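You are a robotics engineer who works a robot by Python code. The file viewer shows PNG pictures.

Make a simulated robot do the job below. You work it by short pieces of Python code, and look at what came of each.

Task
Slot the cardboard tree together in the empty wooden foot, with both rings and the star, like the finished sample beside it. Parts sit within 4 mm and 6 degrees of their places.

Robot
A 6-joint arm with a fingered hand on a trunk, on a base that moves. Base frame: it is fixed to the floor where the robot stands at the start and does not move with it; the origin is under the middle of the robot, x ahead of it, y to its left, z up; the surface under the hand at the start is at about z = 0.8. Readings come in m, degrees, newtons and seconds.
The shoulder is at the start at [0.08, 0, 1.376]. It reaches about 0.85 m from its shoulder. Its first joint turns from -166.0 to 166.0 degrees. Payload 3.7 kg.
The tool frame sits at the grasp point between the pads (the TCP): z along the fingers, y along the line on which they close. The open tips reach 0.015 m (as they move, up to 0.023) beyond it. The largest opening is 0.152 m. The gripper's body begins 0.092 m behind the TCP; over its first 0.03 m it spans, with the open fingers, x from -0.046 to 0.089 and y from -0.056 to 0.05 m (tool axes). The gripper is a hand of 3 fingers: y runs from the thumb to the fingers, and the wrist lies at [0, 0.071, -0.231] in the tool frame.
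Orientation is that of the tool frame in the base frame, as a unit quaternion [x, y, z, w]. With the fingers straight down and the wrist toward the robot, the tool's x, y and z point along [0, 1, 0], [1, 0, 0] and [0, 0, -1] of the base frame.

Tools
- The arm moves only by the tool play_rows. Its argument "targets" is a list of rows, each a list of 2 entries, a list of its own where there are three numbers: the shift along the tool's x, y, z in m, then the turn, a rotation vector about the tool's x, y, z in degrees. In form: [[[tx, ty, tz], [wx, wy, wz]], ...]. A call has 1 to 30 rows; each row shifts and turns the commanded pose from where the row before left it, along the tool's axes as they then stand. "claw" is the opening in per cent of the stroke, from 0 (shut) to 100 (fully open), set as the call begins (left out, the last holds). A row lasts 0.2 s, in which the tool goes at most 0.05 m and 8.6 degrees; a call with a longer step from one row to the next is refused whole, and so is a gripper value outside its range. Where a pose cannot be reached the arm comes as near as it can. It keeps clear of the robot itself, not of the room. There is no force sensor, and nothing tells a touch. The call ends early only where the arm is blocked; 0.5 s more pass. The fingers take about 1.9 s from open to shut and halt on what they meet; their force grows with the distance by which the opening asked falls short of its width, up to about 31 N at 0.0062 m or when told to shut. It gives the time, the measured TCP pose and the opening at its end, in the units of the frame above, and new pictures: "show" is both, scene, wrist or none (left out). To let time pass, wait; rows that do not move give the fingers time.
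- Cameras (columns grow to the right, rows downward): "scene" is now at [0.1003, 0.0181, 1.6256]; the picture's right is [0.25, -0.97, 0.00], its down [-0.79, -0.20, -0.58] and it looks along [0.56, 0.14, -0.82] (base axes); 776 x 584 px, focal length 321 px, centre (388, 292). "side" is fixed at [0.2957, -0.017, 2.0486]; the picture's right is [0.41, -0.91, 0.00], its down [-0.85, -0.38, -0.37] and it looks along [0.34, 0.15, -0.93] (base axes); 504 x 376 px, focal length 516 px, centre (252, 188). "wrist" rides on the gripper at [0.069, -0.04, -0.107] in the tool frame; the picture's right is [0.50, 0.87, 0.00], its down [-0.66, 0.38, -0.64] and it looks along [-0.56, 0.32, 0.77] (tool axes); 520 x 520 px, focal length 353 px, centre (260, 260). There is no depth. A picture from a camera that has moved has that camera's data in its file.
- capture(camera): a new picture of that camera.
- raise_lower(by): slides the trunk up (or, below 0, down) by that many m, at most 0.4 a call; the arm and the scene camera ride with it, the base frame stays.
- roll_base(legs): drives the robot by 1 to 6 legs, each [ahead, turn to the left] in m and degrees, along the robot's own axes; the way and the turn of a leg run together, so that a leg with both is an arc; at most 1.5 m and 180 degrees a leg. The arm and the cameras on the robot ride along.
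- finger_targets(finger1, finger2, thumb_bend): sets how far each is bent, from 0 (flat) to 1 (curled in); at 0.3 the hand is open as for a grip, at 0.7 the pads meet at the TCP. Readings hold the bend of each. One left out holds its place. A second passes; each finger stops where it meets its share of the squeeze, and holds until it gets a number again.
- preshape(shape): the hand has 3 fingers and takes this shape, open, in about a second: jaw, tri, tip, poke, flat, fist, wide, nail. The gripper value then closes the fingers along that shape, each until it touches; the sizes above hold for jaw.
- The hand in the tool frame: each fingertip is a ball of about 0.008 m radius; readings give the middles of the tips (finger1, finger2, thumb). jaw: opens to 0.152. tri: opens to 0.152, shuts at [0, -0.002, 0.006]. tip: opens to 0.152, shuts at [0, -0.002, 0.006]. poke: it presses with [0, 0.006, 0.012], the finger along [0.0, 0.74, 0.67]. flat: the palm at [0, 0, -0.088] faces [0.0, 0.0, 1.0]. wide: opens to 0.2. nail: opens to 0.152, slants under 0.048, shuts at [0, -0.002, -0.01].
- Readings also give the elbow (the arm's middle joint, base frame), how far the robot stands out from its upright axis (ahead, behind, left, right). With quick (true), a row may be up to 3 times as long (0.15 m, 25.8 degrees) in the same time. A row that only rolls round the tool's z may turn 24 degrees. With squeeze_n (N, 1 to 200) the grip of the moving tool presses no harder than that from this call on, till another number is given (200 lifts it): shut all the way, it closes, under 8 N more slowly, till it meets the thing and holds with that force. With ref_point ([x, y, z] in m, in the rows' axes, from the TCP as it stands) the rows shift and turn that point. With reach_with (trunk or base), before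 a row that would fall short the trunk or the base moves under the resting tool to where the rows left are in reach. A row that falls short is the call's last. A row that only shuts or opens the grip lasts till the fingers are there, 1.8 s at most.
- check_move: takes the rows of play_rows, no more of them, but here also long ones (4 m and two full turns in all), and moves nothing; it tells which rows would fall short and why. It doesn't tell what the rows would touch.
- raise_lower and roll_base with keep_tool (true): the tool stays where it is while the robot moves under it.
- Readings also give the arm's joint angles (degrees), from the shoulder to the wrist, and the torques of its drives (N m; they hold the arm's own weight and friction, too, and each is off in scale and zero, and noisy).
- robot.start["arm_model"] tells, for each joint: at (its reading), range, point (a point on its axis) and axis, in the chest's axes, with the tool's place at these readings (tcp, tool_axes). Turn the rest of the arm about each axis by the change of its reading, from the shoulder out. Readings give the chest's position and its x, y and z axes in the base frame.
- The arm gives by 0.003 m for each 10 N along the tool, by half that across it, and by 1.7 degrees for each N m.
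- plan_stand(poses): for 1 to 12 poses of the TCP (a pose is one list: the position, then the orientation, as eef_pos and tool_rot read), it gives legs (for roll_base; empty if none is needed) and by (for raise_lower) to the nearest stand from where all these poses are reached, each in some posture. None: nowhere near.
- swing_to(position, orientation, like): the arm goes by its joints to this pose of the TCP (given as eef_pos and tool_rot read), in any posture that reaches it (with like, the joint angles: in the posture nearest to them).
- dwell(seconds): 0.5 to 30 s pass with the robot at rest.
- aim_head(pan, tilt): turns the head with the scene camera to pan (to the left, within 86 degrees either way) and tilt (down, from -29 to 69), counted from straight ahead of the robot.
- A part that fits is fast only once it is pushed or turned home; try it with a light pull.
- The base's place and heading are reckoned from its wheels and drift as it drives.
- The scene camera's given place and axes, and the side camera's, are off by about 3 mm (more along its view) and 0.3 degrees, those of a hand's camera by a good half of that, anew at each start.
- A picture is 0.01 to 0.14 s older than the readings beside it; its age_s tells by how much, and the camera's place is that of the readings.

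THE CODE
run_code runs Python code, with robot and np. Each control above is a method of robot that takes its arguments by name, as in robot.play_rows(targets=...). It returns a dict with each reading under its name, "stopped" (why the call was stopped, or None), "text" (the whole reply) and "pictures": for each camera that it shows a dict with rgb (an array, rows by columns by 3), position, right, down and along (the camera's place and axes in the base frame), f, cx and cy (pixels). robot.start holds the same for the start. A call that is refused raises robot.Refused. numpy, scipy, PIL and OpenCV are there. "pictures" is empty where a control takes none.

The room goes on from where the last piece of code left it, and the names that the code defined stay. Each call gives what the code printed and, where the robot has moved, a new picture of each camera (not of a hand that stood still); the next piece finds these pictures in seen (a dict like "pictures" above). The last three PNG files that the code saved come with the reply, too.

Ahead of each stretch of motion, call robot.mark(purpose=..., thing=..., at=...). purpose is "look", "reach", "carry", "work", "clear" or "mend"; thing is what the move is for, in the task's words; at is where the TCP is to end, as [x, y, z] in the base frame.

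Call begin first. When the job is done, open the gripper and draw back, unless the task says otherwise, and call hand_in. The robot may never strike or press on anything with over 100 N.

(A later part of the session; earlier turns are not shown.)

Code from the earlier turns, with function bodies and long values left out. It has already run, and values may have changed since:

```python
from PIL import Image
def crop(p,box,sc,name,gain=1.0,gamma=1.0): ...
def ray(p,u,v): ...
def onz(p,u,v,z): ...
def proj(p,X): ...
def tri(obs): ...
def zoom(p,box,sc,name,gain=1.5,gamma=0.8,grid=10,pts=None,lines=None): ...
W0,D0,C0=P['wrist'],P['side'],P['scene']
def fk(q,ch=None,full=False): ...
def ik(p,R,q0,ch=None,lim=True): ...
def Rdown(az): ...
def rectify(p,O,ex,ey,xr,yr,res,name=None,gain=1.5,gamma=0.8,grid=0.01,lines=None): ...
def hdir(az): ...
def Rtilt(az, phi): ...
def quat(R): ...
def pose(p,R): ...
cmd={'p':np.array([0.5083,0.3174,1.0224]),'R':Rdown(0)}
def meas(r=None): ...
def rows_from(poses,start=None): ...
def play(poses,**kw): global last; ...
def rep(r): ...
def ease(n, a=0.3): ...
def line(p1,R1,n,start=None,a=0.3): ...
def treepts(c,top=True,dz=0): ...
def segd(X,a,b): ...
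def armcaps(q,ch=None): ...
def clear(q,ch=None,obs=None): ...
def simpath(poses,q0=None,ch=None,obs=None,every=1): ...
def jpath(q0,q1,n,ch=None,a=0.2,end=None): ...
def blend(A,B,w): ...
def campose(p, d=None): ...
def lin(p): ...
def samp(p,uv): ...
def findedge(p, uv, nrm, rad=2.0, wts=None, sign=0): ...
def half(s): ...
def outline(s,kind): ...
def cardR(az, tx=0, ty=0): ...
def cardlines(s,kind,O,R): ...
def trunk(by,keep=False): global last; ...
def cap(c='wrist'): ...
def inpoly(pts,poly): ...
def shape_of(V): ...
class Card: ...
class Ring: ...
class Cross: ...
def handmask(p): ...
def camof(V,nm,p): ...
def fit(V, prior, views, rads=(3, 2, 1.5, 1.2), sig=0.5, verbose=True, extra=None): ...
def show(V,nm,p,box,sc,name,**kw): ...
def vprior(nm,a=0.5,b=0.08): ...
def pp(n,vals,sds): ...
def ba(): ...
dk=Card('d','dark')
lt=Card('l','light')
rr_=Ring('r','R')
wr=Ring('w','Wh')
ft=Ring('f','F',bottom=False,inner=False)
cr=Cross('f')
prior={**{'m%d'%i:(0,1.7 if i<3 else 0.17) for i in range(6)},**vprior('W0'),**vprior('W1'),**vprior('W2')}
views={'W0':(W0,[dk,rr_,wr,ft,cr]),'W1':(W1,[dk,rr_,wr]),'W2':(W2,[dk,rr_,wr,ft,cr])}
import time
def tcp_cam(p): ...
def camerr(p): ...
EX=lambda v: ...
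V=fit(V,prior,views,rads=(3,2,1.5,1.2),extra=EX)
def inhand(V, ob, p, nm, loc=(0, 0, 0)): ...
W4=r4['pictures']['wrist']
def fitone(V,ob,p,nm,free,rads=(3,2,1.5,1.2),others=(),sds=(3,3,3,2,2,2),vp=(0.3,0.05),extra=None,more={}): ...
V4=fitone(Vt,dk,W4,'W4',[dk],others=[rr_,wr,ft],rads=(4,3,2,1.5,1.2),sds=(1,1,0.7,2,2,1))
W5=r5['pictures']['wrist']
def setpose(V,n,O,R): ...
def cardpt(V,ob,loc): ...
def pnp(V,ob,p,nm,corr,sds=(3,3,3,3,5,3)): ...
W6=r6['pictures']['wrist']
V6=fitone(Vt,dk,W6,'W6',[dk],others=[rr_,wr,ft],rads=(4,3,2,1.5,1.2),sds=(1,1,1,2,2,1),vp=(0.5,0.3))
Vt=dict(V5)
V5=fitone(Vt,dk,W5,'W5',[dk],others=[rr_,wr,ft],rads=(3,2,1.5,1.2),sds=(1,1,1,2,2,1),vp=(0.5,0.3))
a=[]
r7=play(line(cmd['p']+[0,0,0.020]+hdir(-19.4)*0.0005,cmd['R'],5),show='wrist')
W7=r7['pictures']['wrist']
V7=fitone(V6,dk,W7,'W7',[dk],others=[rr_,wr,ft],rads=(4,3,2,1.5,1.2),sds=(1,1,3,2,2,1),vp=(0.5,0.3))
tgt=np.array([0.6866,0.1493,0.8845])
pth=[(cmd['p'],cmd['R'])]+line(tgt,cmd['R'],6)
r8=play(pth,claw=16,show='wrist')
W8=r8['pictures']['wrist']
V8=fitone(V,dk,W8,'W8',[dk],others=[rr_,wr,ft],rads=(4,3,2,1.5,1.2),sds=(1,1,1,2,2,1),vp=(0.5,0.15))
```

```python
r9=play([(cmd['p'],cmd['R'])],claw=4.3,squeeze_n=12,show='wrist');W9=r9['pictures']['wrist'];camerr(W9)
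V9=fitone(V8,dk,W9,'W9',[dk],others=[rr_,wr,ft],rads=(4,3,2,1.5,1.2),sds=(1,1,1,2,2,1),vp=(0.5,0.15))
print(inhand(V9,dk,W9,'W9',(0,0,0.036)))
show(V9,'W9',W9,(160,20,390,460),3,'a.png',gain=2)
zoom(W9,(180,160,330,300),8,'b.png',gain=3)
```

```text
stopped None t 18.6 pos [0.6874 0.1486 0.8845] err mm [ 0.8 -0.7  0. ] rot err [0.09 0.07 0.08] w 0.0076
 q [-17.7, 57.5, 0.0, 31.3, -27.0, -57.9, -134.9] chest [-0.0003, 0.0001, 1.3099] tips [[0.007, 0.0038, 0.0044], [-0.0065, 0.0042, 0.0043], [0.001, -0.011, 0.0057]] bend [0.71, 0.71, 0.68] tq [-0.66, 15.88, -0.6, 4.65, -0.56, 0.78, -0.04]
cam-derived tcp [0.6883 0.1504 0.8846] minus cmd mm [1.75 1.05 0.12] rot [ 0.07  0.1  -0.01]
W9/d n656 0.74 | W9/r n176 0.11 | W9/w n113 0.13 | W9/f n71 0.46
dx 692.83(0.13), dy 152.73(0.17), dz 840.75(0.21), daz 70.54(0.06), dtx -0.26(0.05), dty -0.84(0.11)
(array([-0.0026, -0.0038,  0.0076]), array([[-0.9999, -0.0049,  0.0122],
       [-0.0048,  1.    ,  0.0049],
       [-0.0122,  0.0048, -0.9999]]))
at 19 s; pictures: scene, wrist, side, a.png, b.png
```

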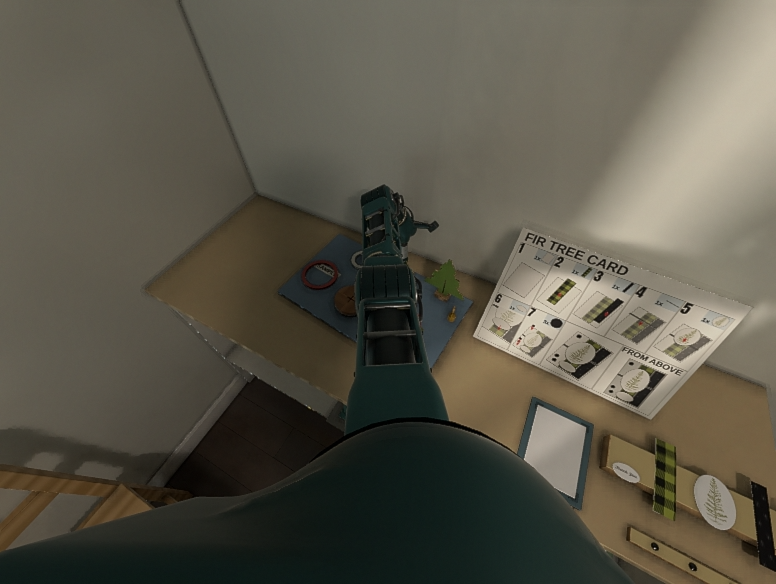

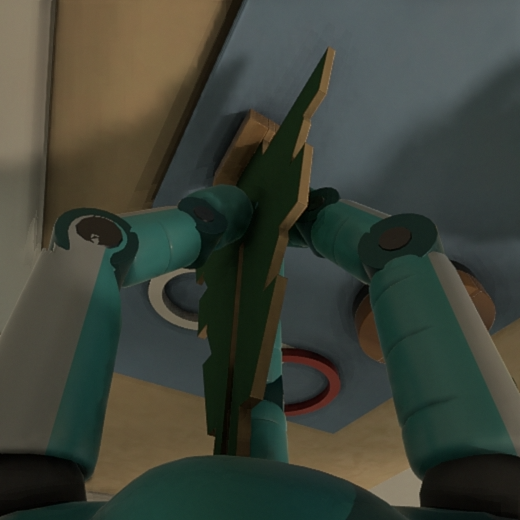

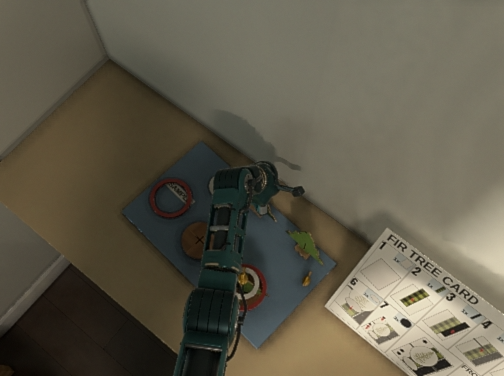

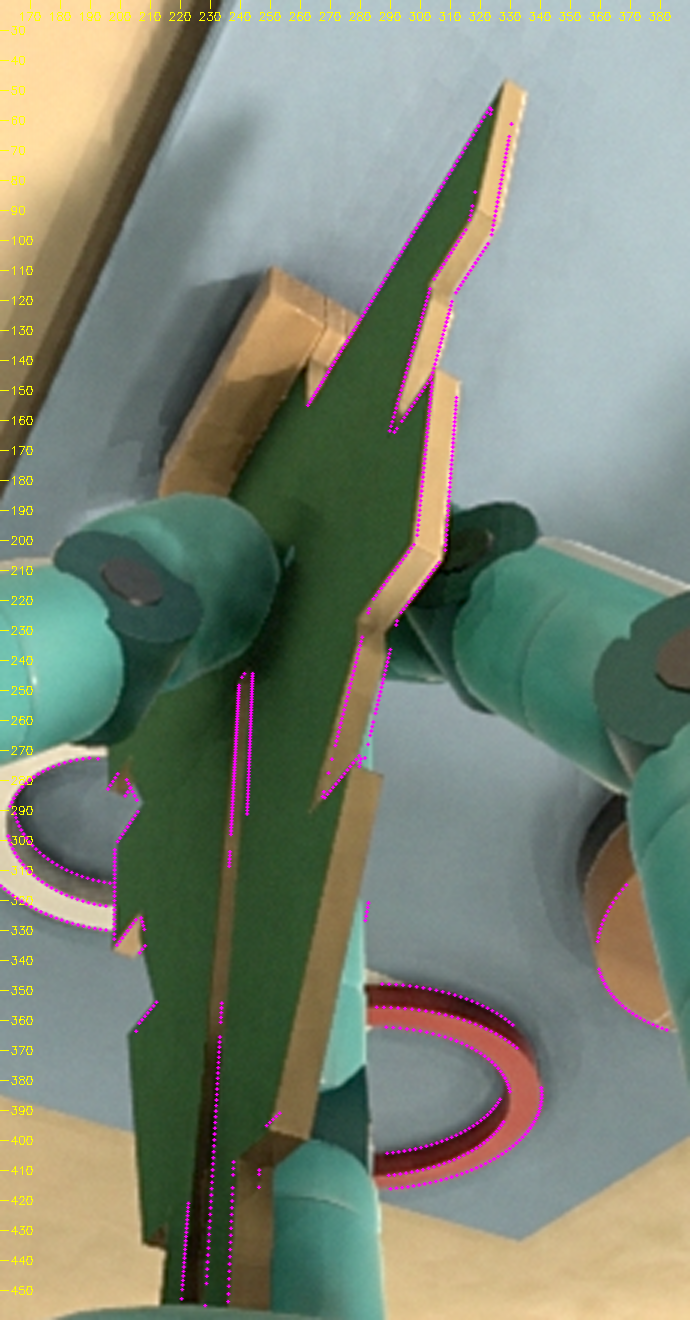

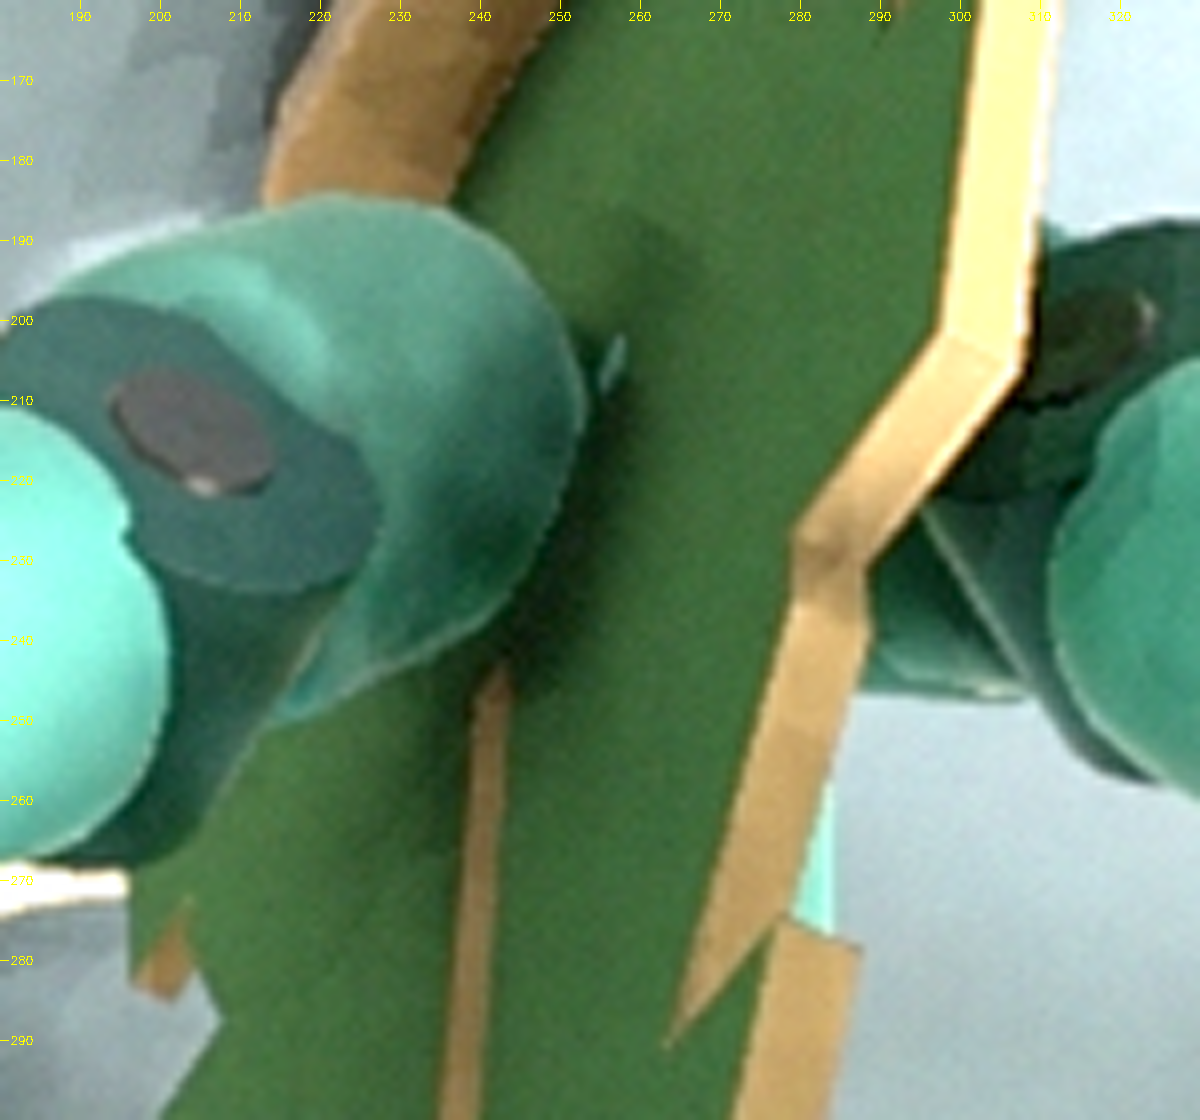

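```python
def multistart(V,ob,p,nm,cands,others=(),**kw):
    best=None
    import io,contextlib
    for c in cands:
        Vt=dict(V)
        for k,d in c.items(): Vt[ob.n+k]+=d
        with contextlib.redirect_stdout(io.StringIO()) as f_:
            Vt=fitone(Vt,ob,p,nm,[ob],others=others,**kw)
        o=[o for o in fit.obs if o[2] is ob][0];r=((proj(camof(Vt,nm,p),ob.pts(Vt,o[3]))-o[4])*o[5]).sum(1);sc=np.exp(-(r/0.4)**2).sum()
        if best is None or sc>best[0]: best=(sc,Vt,f_.getvalue(),fit.obs)
    print(round(best[0]),best[2],end='');fit.obs=best[3];return best[1]
V9=multistart(V8,dk,W9,'W9',[{'tx':t,'x':0.5*t,'y':-0.17*t,'z':z} for t in(0.6,1.2) for z in (0,1)],others=[rr_,wr,ft],rads=(3,2,1.5,1.2),sds=(1,1,1,2,2,1),vp=(0.5,0.15))
print(inhand(V9,dk,W9,'W9',(0,0,0.036)))
show(V9,'W9',W9,(160,20,390,460),3,'a.png',gain=2)
```

```text
793 W9/d n1060 0.22 | W9/r n176 0.11 | W9/w n115 0.11 | W9/f n74 0.46
dx 692.04(0.13), dy 149.85(0.14), dz 842.68(0.16), daz 71.34(0.05), dtx 0.40(0.05), dty 1.00(0.07)
(array([-0.0006, -0.0044,  0.0054]), array([[-0.9998,  0.0083, -0.0206],
       [ 0.0084,  0.9999, -0.0063],
       [ 0.0206, -0.0064, -0.9998]]))
at 19 s; pictures: a.png
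```

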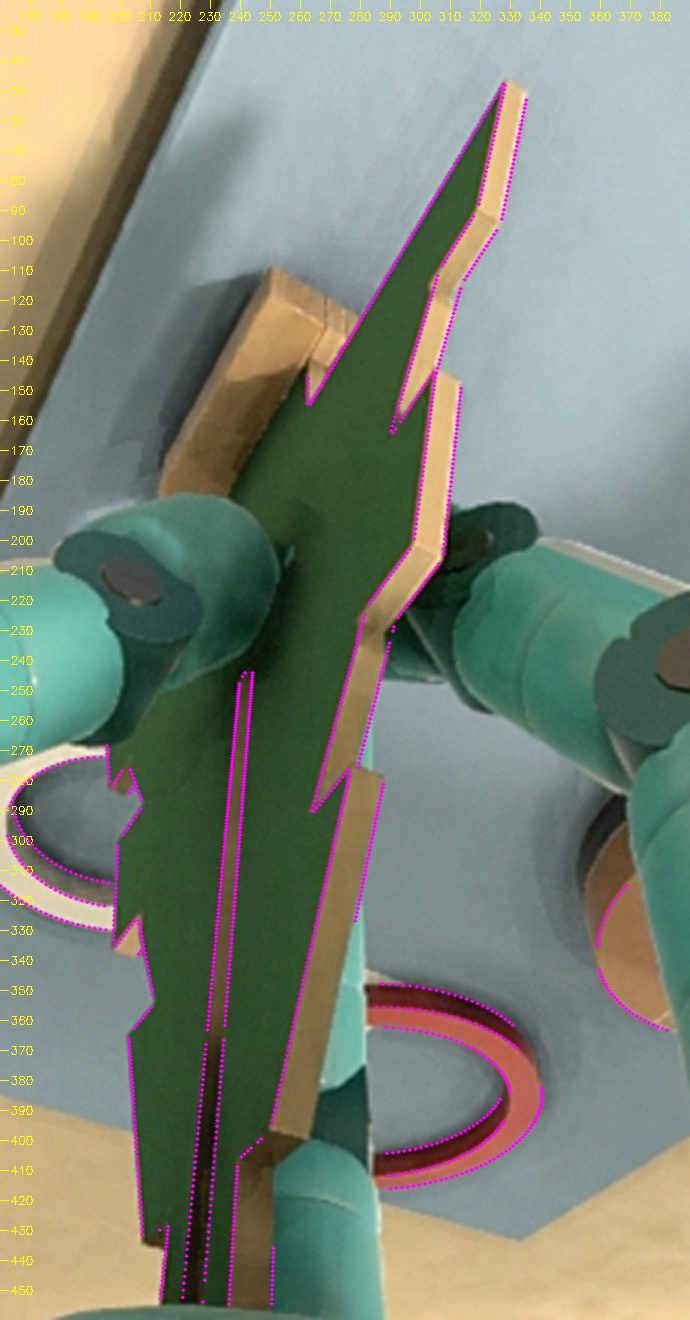

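```python
def bez(P_,n,a=0.25):
    # smooth path through a Bezier of control points, evenly in arc length with eased speed
    from math import comb
    P_=np.array(P_,float);t=np.linspace(0,1,400)[:,None];m=len(P_)-1
    C=sum(comb(m,i)*(1-t)**(m-i)*t**i*P_[i] for i in range(m+1));L=np.r_[0,np.cumsum(np.linalg.norm(np.diff(C,axis=0),axis=1))];L/=L[-1]
    s=ease(n,a);return np.array([np.interp(s,L,C[:,i]) for i in range(3)]).T,s
p0_=cmd['p'].copy();end=p0_+np.array([0.5537-0.6920,0.2421-0.1497,0.036])
up=[(p0_+[0,0,z],cmd['R']) for z in (0.003,0.009,0.017)]
B,s=bez([p0_+[0,0,0.017],p0_+[0,0,0.06],(p0_+end)/2+[0,0,0.035],end+[0,0,0.02],end],11,a=0.3)
pth=up+[(b,Rdown(160.8-1.0*x)) for b,x in zip(B,s)]
simpath(pth,every=2)
robot.mark(purpose='carry',thing='dark green cardboard tree half',at=(end-[0,0,0.025]).tolist())
r10=play(pth,show='wrist');W10=r10['pictures']['wrist'];camerr(W10)
zoom(W10,(180,20,380,260),5,'a.png',gain=2)
```

```text
0 [0.687 0.149 0.888] [ -18.   57.   33.  -27.  -59. -135.] err 0.0 clear obs 0.057 wall 0.049
2 [0.687 0.149 0.902] [ -18.   56.   37.  -26.  -62. -137.] err 0.0 clear obs 0.059 wall 0.049
4 [0.68  0.153 0.919] [ -18.   55.   45.  -25.  -68. -139.] err 0.0 clear obs 0.060 wall 0.056
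6 [0.649 0.175 0.934] [ -22.   49.   60.  -26.  -78. -140.] err 0.0 clear obs 0.062 wall 0.091
8 [0.613 0.199 0.937] [ -26.   44.   70.  -27.  -85. -139.] err 0.0 clear obs 0.070 wall 0.132
10 [0.577 0.223 0.935] [ -30.   41.   77.  -29.  -90. -138.] err 0.0 clear obs 0.085 wall 0.173
12 [0.551 0.24  0.926] [ -33.   38.   81.  -31.  -92. -135.] err 0.0 clear obs 0.076 wall 0.202
13 [0.548 0.242 0.92 ] [ -34.   37.   81.  -31.  -91. -135.] err 0.0 clear obs 0.073 wall 0.205
stopped None t 21.9 pos [0.549  0.2412 0.9192] err mm [ 0.7 -0.5 -1.3] rot err [ 0.16 -0.03 -0.  ] w 0.0066
 q [-33.4, 37.3, 0.0, 80.5, -31.1, -91.1, -134.5] chest [-0.0003, 0.0001, 1.3099] tips [[0.007, 0.0038, 0.0044], [-0.0082, 0.0055, 0.0049], [0.001, -0.011, 0.0057]] bend [0.7, 0.7, 0.68] tq [0.11, 12.34, -0.73, 4.31, -0.51, 0.73, 0.01]
cam-derived tcp [0.5488 0.2429 0.919 ] minus cmd mm [ 0.48  1.19 -1.51] rot [ 0.06  0.01 -0.  ]
at 22 s; pictures: scene, wrist, side, a.png
```

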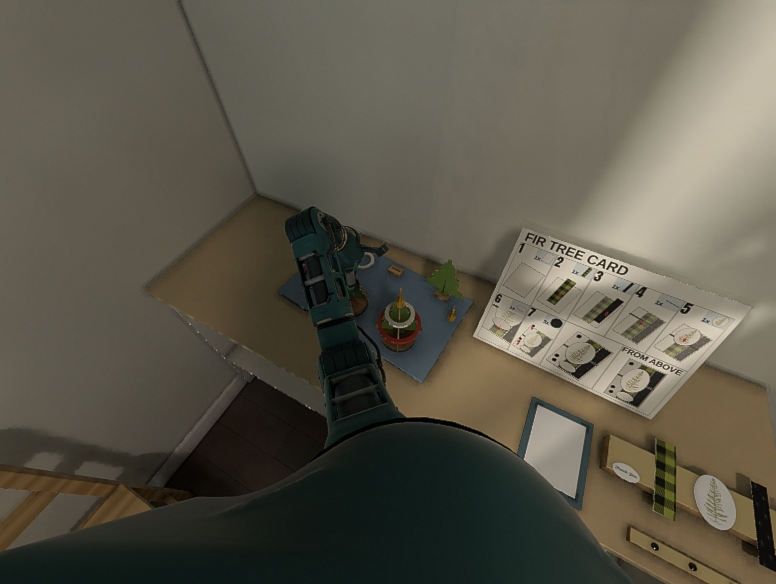

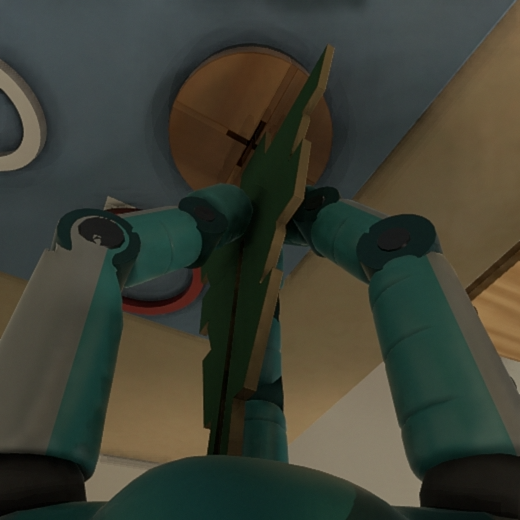

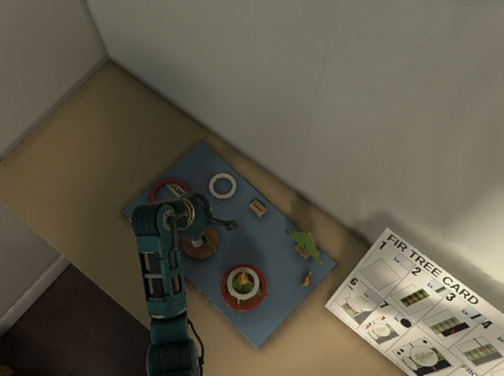

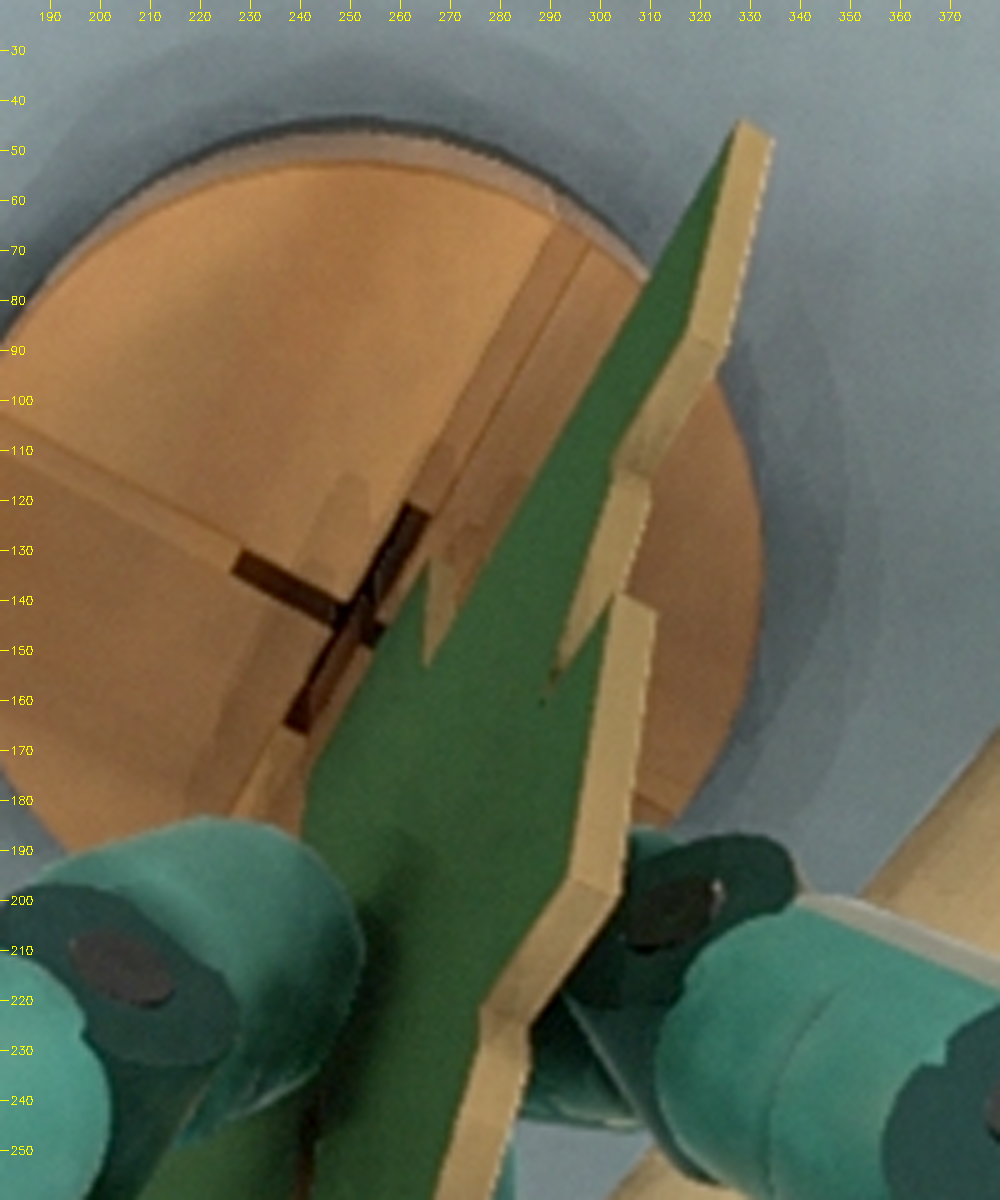

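```python
class Strips(Cross):
    def pts(s,V,key):
        O,R=s.pose(V);k,sg,f=key;a=k*np.pi/2;u=np.c_[np.cos(a),np.sin(a)];n=np.c_[-np.sin(a),np.cos(a)]
        q=u*f[:,None]+n*(sg*V['sw']/1000)[:,None]
        return O+np.c_[q,np.zeros(len(q))]@R.T
    def keys(s,V,cam):
        K,G,F=np.meshgrid(range(4),[-1,1],np.arange(0.017,0.043,0.001));return K.ravel(),G.ravel(),F.ravel()
    def tang(s,V,key): return s.pts(V,(key[0],key[1],key[2]+0.0005))
st=Strips('f')
def carry(V,ob,pa,na,pb):
    # move ob with the hand from picture pa to pb
    ca=camof(V,na,pa);cb=camof(V,'none',pb);Ra=np.c_[ca['right'],ca['down'],ca['along']];Rb=np.c_[cb['right'],cb['down'],cb['along']]
    O,R=ob.pose(V);return setpose(V,ob.n,cb['position']+Rb@Ra.T@(O-ca['position']),Rb@Ra.T@R)
dk.zmin=-0.04
Vt=carry(V9,dk,W9,'W9',W10);Vt['s_tabL']=29;Vt['sw']=1.75
V10=multistart(Vt,dk,W10,'W10',[{'tx':t,'ty':y,'z':z} for t in(0,-0.5,0.5) for y in (0,-1) for z in (0,-1)],others=[rr_,wr,ft,cr],rads=(3,2,1.5,1.2),sds=(1,1,1,2,2,1),vp=(0.5,0.15),more={'s_tabL':(29,3)})
print(inhand(V10,dk,W10,'W10',(0,0,0.036)),[round(V10['W10_%d'%i],2) for i in range(6)])
show(V10,'W10',W10,(160,20,390,460),3,'a.png',gain=2)
O,R=dk.pose(V10);c=camof(V10,'W10',W10)
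rectify(c,O-R[:,1]*0.0015,R[:,0],R[:,2],(-0.03,0.03),(-0.045,0.01),0.00008,'b.png',gain=2.5,grid=0.005);
zoom(W10,(220,110,290,190),14,'c.png',gain=2.5)
```

```text
812 W10/d n1037 0.19 | W10/r n144 0.15 | W10/w n97 0.28 | W10/f n129 0.33 | W10/f n63 0.70
s_tabL 29.99(0.43), dx 551.64(0.07), dy 241.99(0.09), dz 877.49(0.15), daz 71.79(0.04), dtx 1.79(0.05), dty 0.83(0.08)
(array([-0.0001, -0.0042,  0.0065]), array([[-0.9992,  0.034 , -0.0186],
       [ 0.0346,  0.9989, -0.0327],
       [ 0.0174, -0.0333, -0.9993]])) [np.float64(0.08), np.float64(1.0), np.float64(-0.32), np.float64(-0.03), np.float64(-0.11), np.float64(-0.15)]
at 22 s; pictures: a.png, b.png, c.png
```

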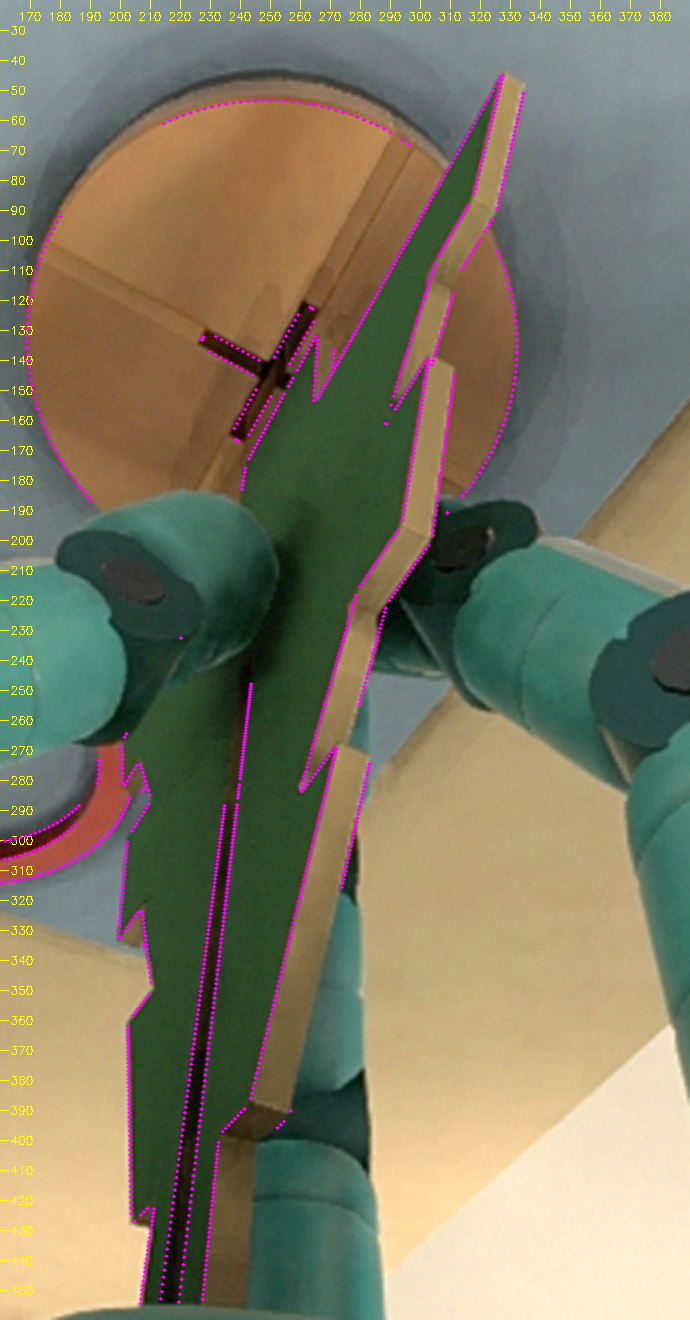

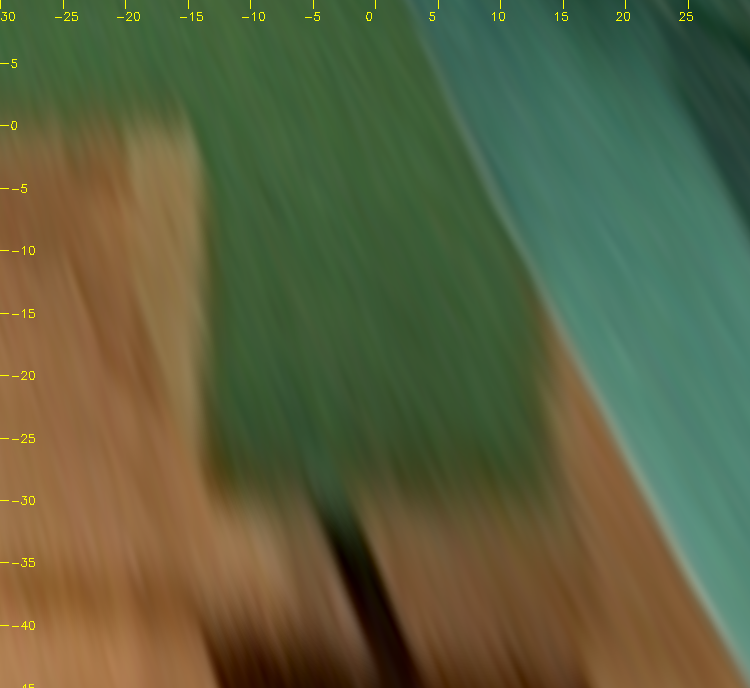

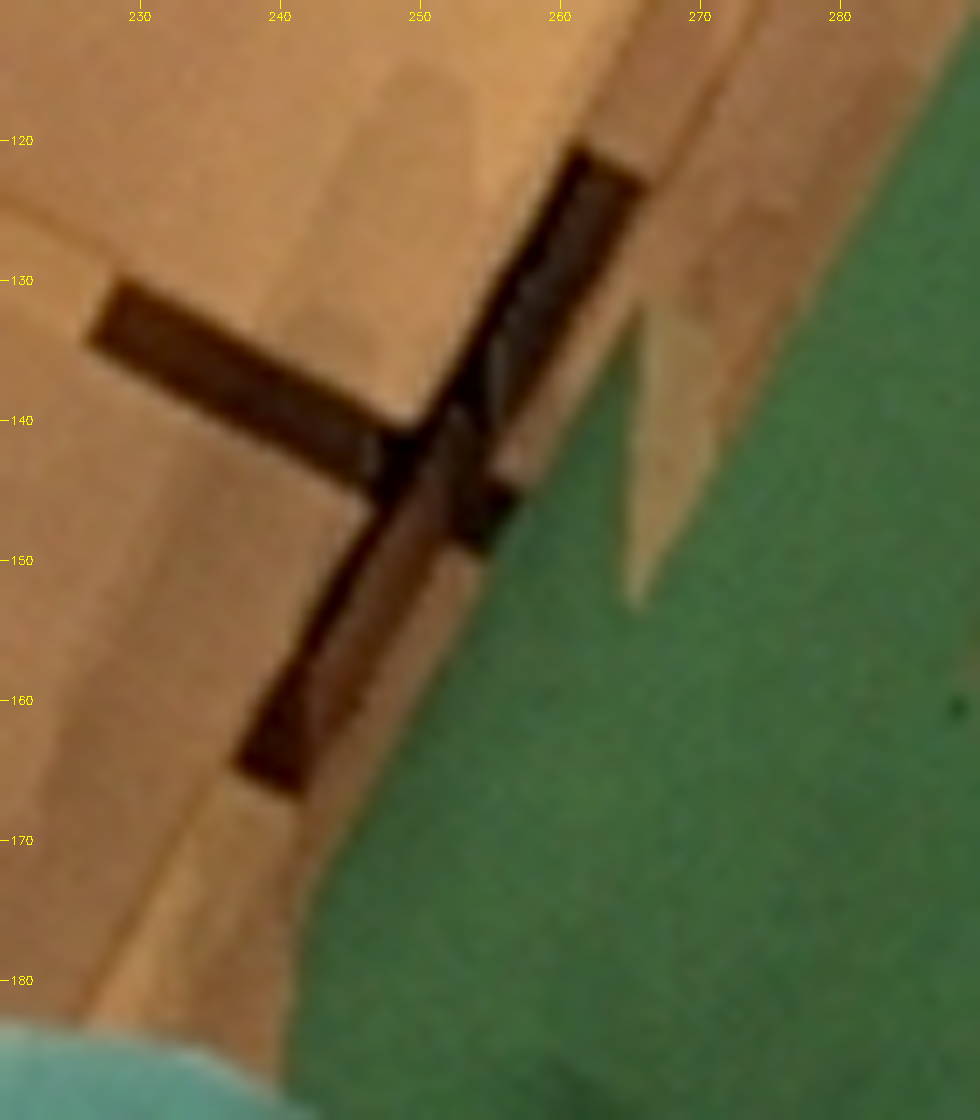

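```python
dk.zmin=-0.012
dA=Card('A','dark',zmin=-0.04)
V=setpose(V,'A',*dk.pose(V10));V['s_tabL']=30;V['sw']=1.75
prior.update(vprior('W8'));prior.update(vprior('W10'));prior.update(pp('A',[V['A'+k] for k in['x','y','z','az','tx','ty']],[3,3,3,3,3,3]));prior['s_tabL']=(30,1);prior['sw']=(1.75,0.3)
for i in range(6): V['W8_%d'%i]=V8['W8_%d'%i];V['W10_%d'%i]=V10['W10_%d'%i]
views['W8']=(W8,[dk,rr_,wr,ft]);views['W10']=(W10,[dA,rr_,wr,ft,cr,st]);views['W0']=(W0,[dk,rr_,wr,ft,cr,st,lt])
t0=time.time();V=fit(V,prior,views,rads=(2.5,2,1.5,1.2),extra=EX);print(time.time()-t0)
print(np.array([[V[n+'_%d'%i] for i in range(6)] for n in views]).round(2))
show(V,'W10',W10,(160,35,345,200),6.5,'a.png',gain=2.5)
```

```text
W0/d n158 0.10 | W0/r n233 0.14 | W0/w n169 0.12 | W0/f n124 0.19 | W0/f n84 0.17 | W0/f n173 0.19 | W0/l n97 0.15 | W1/d n345 0.21 | W1/r n163 0.14 | W1/w n121 0.13 | W2/d n467 0.16 | W2/r n179 0.13 | W2/w n168 0.13 | W2/f n56 0.25 | W2/f n63 0.18 | W3/d n811 0.15 | W3/r n178 0.11 | W3/w n147 0.11 | W3/f n71 0.30 | W3/f n51 0.31 | W8/d n1115 0.18 | W8/r n188 0.12 | W8/w n150 0.12 | W8/f n63 0.39 | W10/A n1037 0.17 | W10/r n144 0.15 | W10/w n99 0.18 | W10/f n131 0.35 | W10/f n63 0.32 | W10/f n117 0.23
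m0 0.82(0.31), m1 0.13(0.91), m2 0.26(1.09), m3 0.02(0.04), m4 0.06(0.07), m5 -0.06(0.08), dx 691.88(0.35), dy 149.59(0.44), dz 842.02(1.36), daz 70.73(0.10), dtx 0.04(0.05), dty 0.03(0.06), rx 625.08(0.41), ry 363.43(0.39), rz 819.73(1.38), wx 710.37(0.38), wy 257.67(0.38), wz 819.78(1.37), fx 553.77(0.32), fy 241.74(0.33), fz 835.89(1.36), faz 70.69(0.12), Rro 52.63(0.11), Rri 43.28(0.10), Rh 7.64(0.07), Whro 34.66(0.08), Whri 25.30(0.06), Whh 7.68(0.08), Fro 44.85(0.10), cL 14.47(0.08), cw 1.62(0.03), s_tab 13.85(0.10), s_w0 62.01(0.16), s_h1 21.84(0.12), s_w1 51.97(0.15), s_w1i 44.76(0.17), s_h2 42.06(0.15), s_w2i 32.04(0.16), s_w2 40.98(0.11), s_h3 65.99(0.18), s_w3 33.99(0.10), s_w3i 26.45(0.11), s_h4 84.12(0.21), s_w4i 16.02(0.10), s_w4 22.83(0.07), s_h5 110.05(0.26), s_w5 10.93(0.05), s_peg 5.94(0.03), s_h6 124.13(0.31), s_slot 1.76(0.02), s_hs 46.87(0.32), s_t 3.10(0.01), lx 640.24(0.52), ly 3.40(0.83), lz 842.02(1.36), laz 70.66(0.34), ltx 0.03(0.20), lty -0.06(0.19), Ax 551.68(0.31), Ay 242.10(0.37), Az 877.43(1.35), Aaz 71.80(0.11), Atx 1.81(0.07), Aty 0.97(0.09), s_tabL 30.03(0.40), sw 1.75(0.03)
19.01521372795105
[[-0.04  0.17 -0.2  -0.03  0.02 -0.04]
 [-0.16 -0.04  0.06  0.01  0.01  0.04]
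 [ 0.22 -0.28  0.3  -0.01  0.02 -0.  ]
 [-0.11 -0.47 -0.11  0.07  0.05  0.06]
 [ 0.13 -0.18  0.3  -0.04 -0.01 -0.06]
 [-0.1   0.82 -0.32  0.01 -0.08 -0.02]]
at 22 s; pictures: a.png
```

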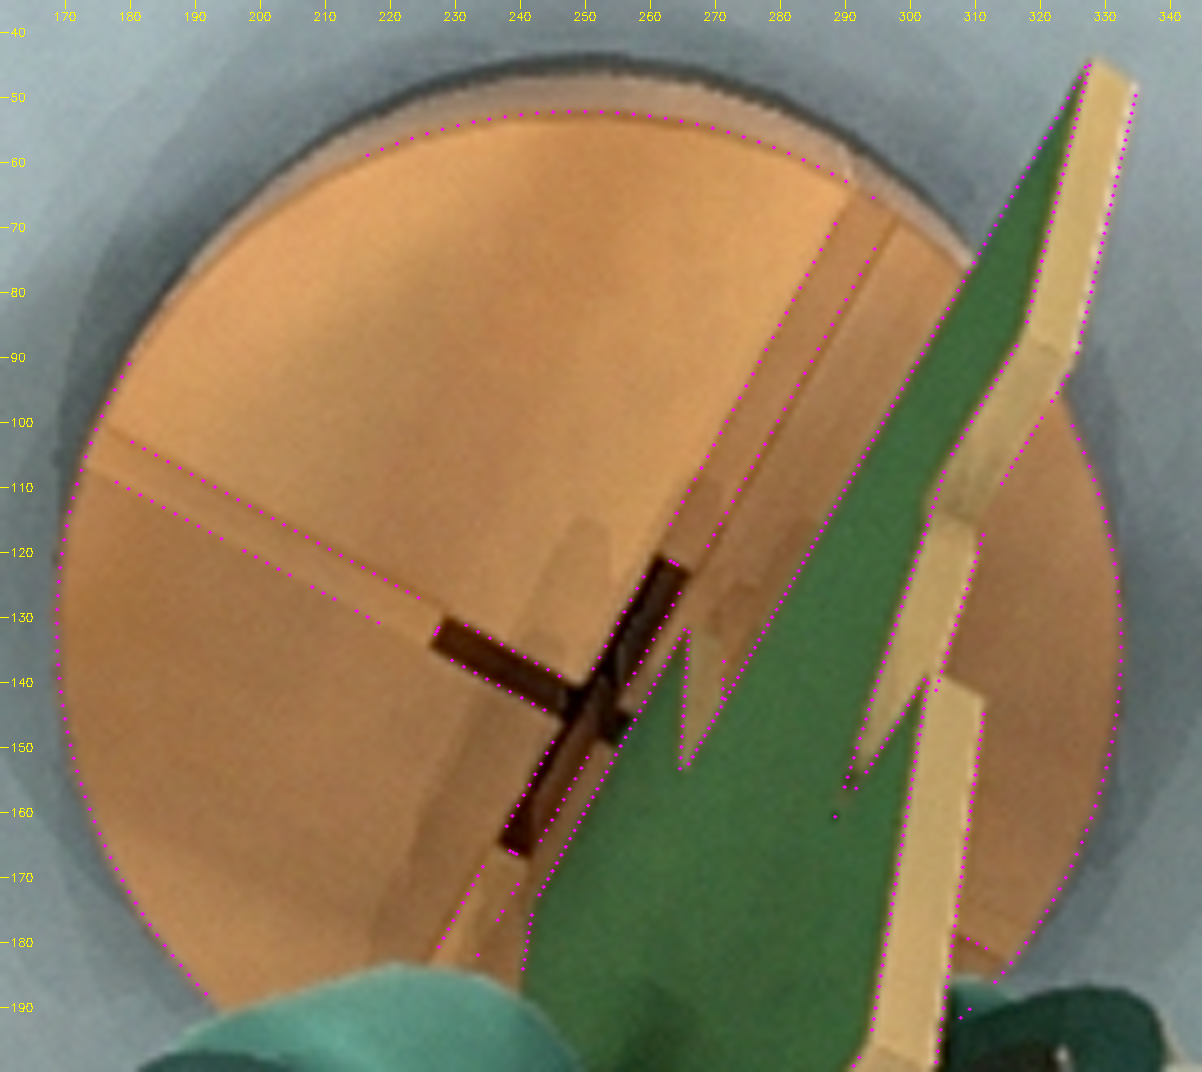

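```python
def goalpose(O,R,Od,Rd):
    dR=Rd@R.T;return Od+dR@(cmd['p']-O),dR@cmd['R']
def relrep(V,ob,loc=(0,0,-30),tgt='f',daz=0):
    P_=cardpt(V,ob,loc);F=np.array([V[tgt+'x'],V[tgt+'y'],V[tgt+'z']])/1000;Rf=cardR(V[tgt+'az']+daz)
    d=Rf.T@(P_-F)*1000;print('%s at %s: along %.2f across %.2f up %.2f | yaw %.2f tx %.2f ty %.2f'%(ob.n,loc,*d,V[ob.n+'az']-V[tgt+'az']-daz,V[ob.n+'tx'],V[ob.n+'ty']));return d
# local fit: the cross alone fixes the slot's place
crg=Cross('g');stg=Strips('g')
for k in['x','y','z','az']: V['g'+k]=V['f'+k]
def local(Vp,ob,p,nm,others,sds=(1,1,1,2,2,2),rads=(2,1.5,1.2)):
    more={'gx':(V['fx'],1),'gy':(V['fy'],1),'gaz':(V['faz'],0.1)}
    for k in['x','y','z','az']: Vp['g'+k]=V['f'+k]
    return fitone(Vp,ob,p,nm,[ob],others=list(others)+[crg,stg],rads=rads,sds=sds,vp=(0.5,0.1),more=more)
VA=local(dict(V),dA,W10,'W10',[rr_,wr,ft]);relrep(VA,dA,tgt='g')
F=np.array([VA['gx'],VA['gy'],VA['gz']])/1000
pn,Rn=goalpose(*dA.pose(VA),F+[0,0,0.0315],cardR(VA['gaz']))
print(pn-cmd['p'])
p0_=cmd['p'].copy();pth=line(np.r_[pn[:2],pn[2]+0.004],Rn,3)+[(pn+[0,0,0.0015],Rn),(pn,Rn)]
r11=play(pth,show='wrist');W11=r11['pictures']['wrist'];camerr(W11)
VB=local(carry(VA,dA,W10,'W10',W11),dA,W11,'W11',[rr_,wr,ft],rads=(3,2,1.5,1.2));relrep(VB,dA,tgt='g')
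show(VB,'W11',W11,(200,95,310,205),10,'a.png',gain=2.5)
```

```text
W10/A n1033 0.17 | W10/r n145 0.16 | W10/w n99 0.18 | W10/f n130 0.35 | W10/g n63 0.27 | W10/g n116 0.25
gx 553.86(0.06), gy 241.18(0.07), gaz 70.77(0.06), Ax 551.73(0.07), Ay 241.58(0.08), Az 877.33(0.15), Aaz 71.94(0.03), Atx 1.81(0.05), Aty 0.88(0.07)
A at (0, 0, -30): along -0.81 across 3.07 up 11.46 | yaw 1.17 tx 1.81 ty 0.88
[ 0.0006 -0.0005 -0.0101]
stopped None t 23.4 pos [0.5492 0.2403 0.91  ] err mm [ 0.3 -0.9 -0.4] rot err [-0.21 -0.07 -0.06] w 0.0064
 q [-34.0, 35.6, 0.0, 80.8, -32.9, -89.1, -131.9] chest [-0.0003, 0.0001, 1.3099] tips [[0.0079, 0.0051, 0.0069], [-0.0105, 0.0066, 0.0063], [0.0007, -0.0121, 0.0057]] bend [0.69, 0.69, 0.68] tq [-0.73, 10.77, -0.99, 4.46, -0.68, 0.53, -0.11]
cam-derived tcp [0.5488 0.242  0.9095] minus cmd mm [-0.14  0.77 -0.87] rot [-0.17  0.03 -0.07]
W11/A n1068 0.21 | W11/r n147 0.16 | W11/w n116 0.19 | W11/f n126 0.38 | W11/g n19 0.38 | W11/g n80 0.25
gx 553.97(0.08), gy 241.19(0.07), gaz 70.69(0.08), Ax 554.34(0.06), Ay 238.98(0.09), Az 866.41(0.15), Aaz 71.13(0.03), Atx -1.06(0.05), Aty 3.02(0.07)
A at (0, 0, -30): along -3.54 across -1.65 up 0.57 | yaw 0.43 tx -1.06 ty 3.02
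at 23 s; pictures: scene, wrist, side, a.png
```

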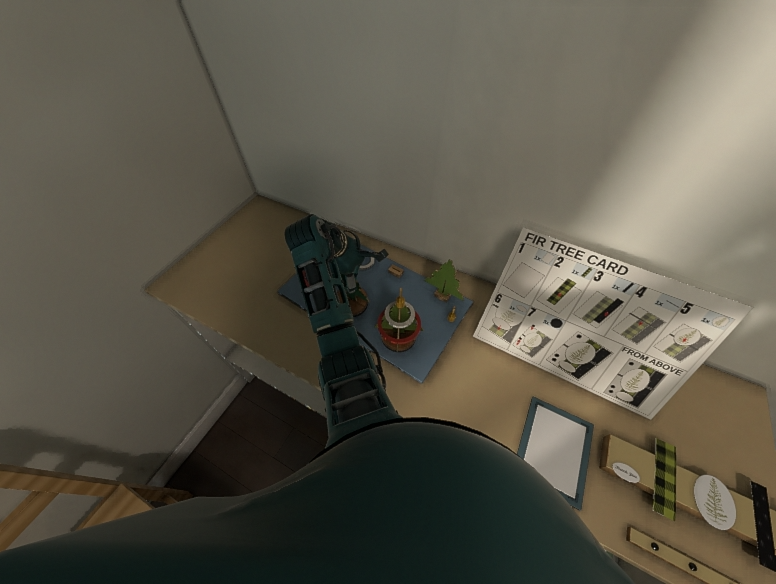

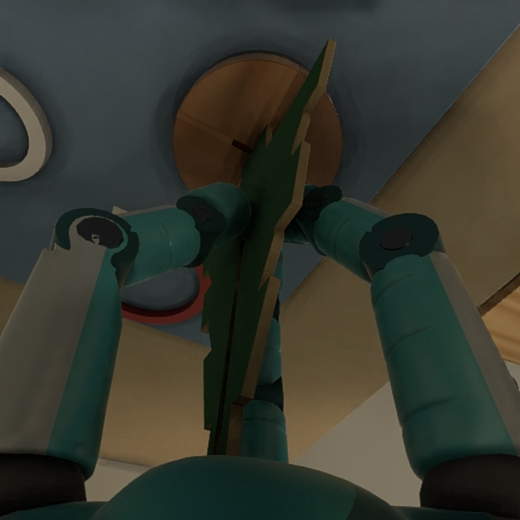

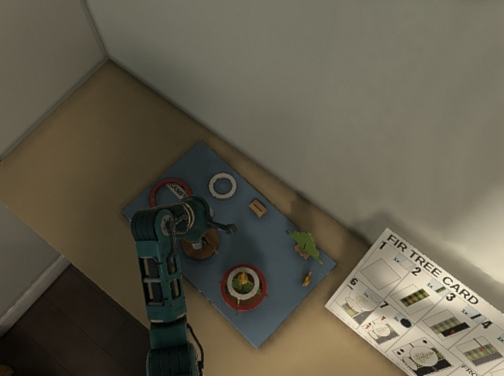

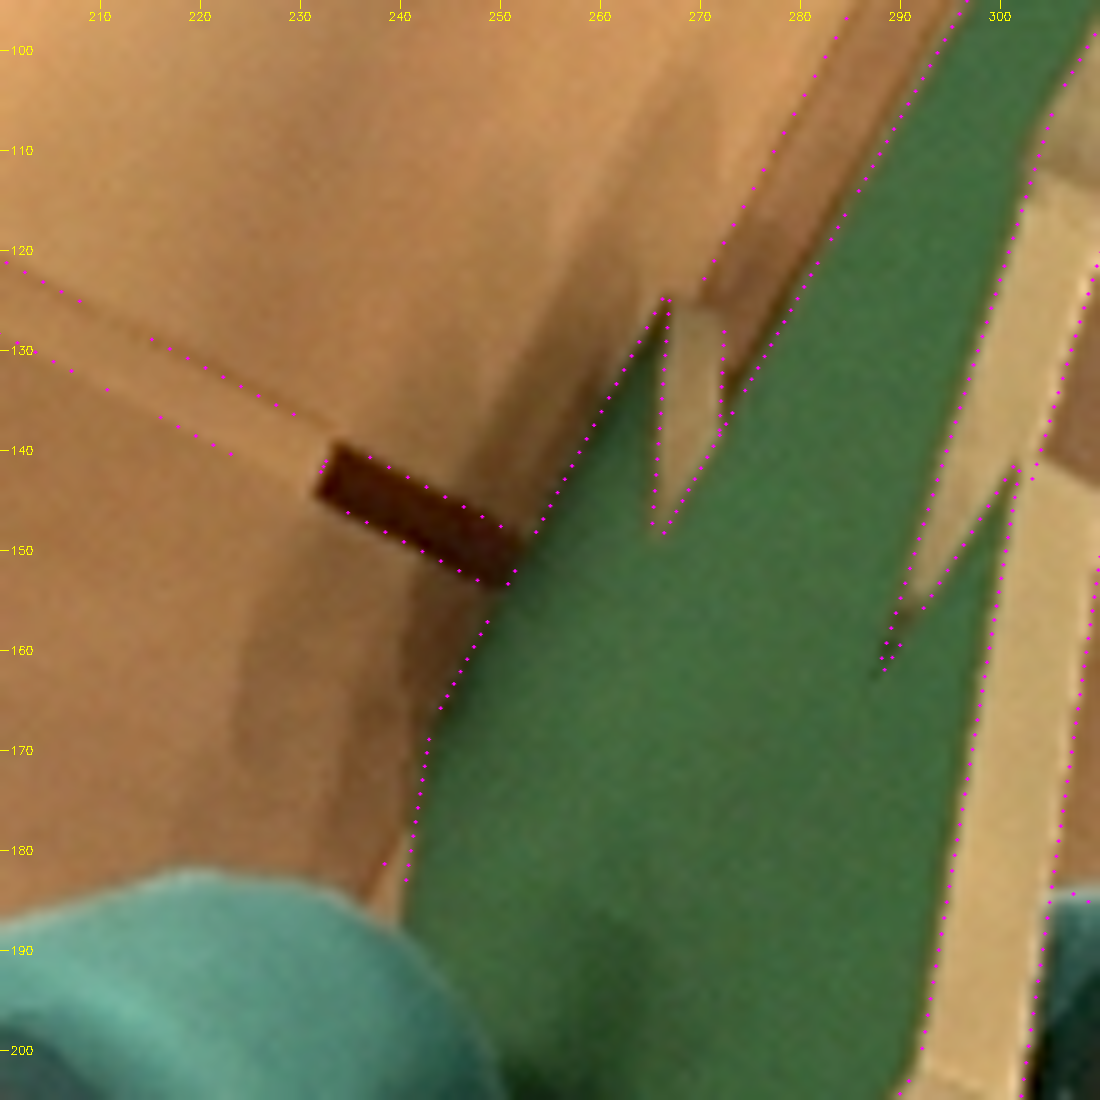

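```python
robot.mark(purpose='mend',thing='dark green cardboard tree half',at=cmd['p'].tolist())
r12=play([(cmd['p'],cmd['R'])],claw=1.5,squeeze_n=12,show='wrist');W12=r12['pictures']['wrist'];camerr(W12)
def track(Vp,ob,pa,na,p,nm,others,cands=None,moved=True):
    V0=carry(Vp,ob,pa,na,p) if moved else dict(Vp)
    cands=cands or [{}]+[{k:s*d} for k,d in(('tx',0.8),('ty',1.2),('z',1.2)) for s in(-1,1)]
    V1=multistart(V0,ob,p,nm,cands,others=others,rads=(4,3,2,1.5),sds=(1.5,1.5,1.5,2,2,2),vp=(0.5,0.1))
    return V1
VC=track(VB,dA,W11,'W11',W12,'W12',[rr_,wr,ft]);VC=local(VC,dA,W12,'W12',[rr_,wr,ft]);relrep(VC,dA,tgt='g');print(inhand(VC,dA,W12,'W12',(0,0,0.036)))
show(VC,'W12',W12,(160,20,390,460),3,'a.png',gain=2.5)
```

```text
stopped None t 24.3 pos [0.5488 0.2404 0.9099] err mm [-0.1 -0.8 -0.5] rot err [-0.12 -0.01 -0.06] w 0.0068
 q [-34.0, 35.5, 0.0, 80.8, -32.9, -89.1, -131.9] chest [-0.0003, 0.0001, 1.3099] tips [[0.0052, 0.0036, 0.0047], [-0.0061, 0.0032, 0.004], [0.0005, -0.0114, 0.0056]] bend [0.71, 0.71, 0.68] tq [-0.45, 11.88, -0.46, 4.13, -0.58, 0.54, -0.05]
cam-derived tcp [0.5484 0.242  0.9094] minus cmd mm [-0.48  0.85 -0.99] rot [-0.18  0.04 -0.06]
386 W12/A n691 0.38 | W12/r n144 0.19 | W12/w n112 0.18 | W12/f n133 0.43
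Ax 551.71(0.07), Ay 241.46(0.12), Az 859.78(0.24), Aaz 70.11(0.06), Atx 0.67(0.06), Aty 3.41(0.14)
W12/A n677 0.36 | W12/r n143 0.18 | W12/w n112 0.18 | W12/f n129 0.40 | W12/g n44 0.30 | W12/g n107 0.29
gx 553.89(0.07), gy 241.18(0.07), gaz 70.71(0.07), Ax 551.72(0.07), Ay 241.59(0.13), Az 859.57(0.22), Aaz 70.09(0.06), Atx 0.64(0.06), Aty 3.36(0.14)
A at (0, 0, -30): along -2.08 across 2.54 up -6.27 | yaw -0.62 tx 0.64 ty 3.36
(array([-0.0022, -0.0022,  0.0137]), array([[-0.9969,  0.0245, -0.0743],
       [ 0.0278,  0.9987, -0.0432],
       [ 0.0732, -0.0452, -0.9963]]))
at 24 s; pictures: scene, wrist, side, a.png
```

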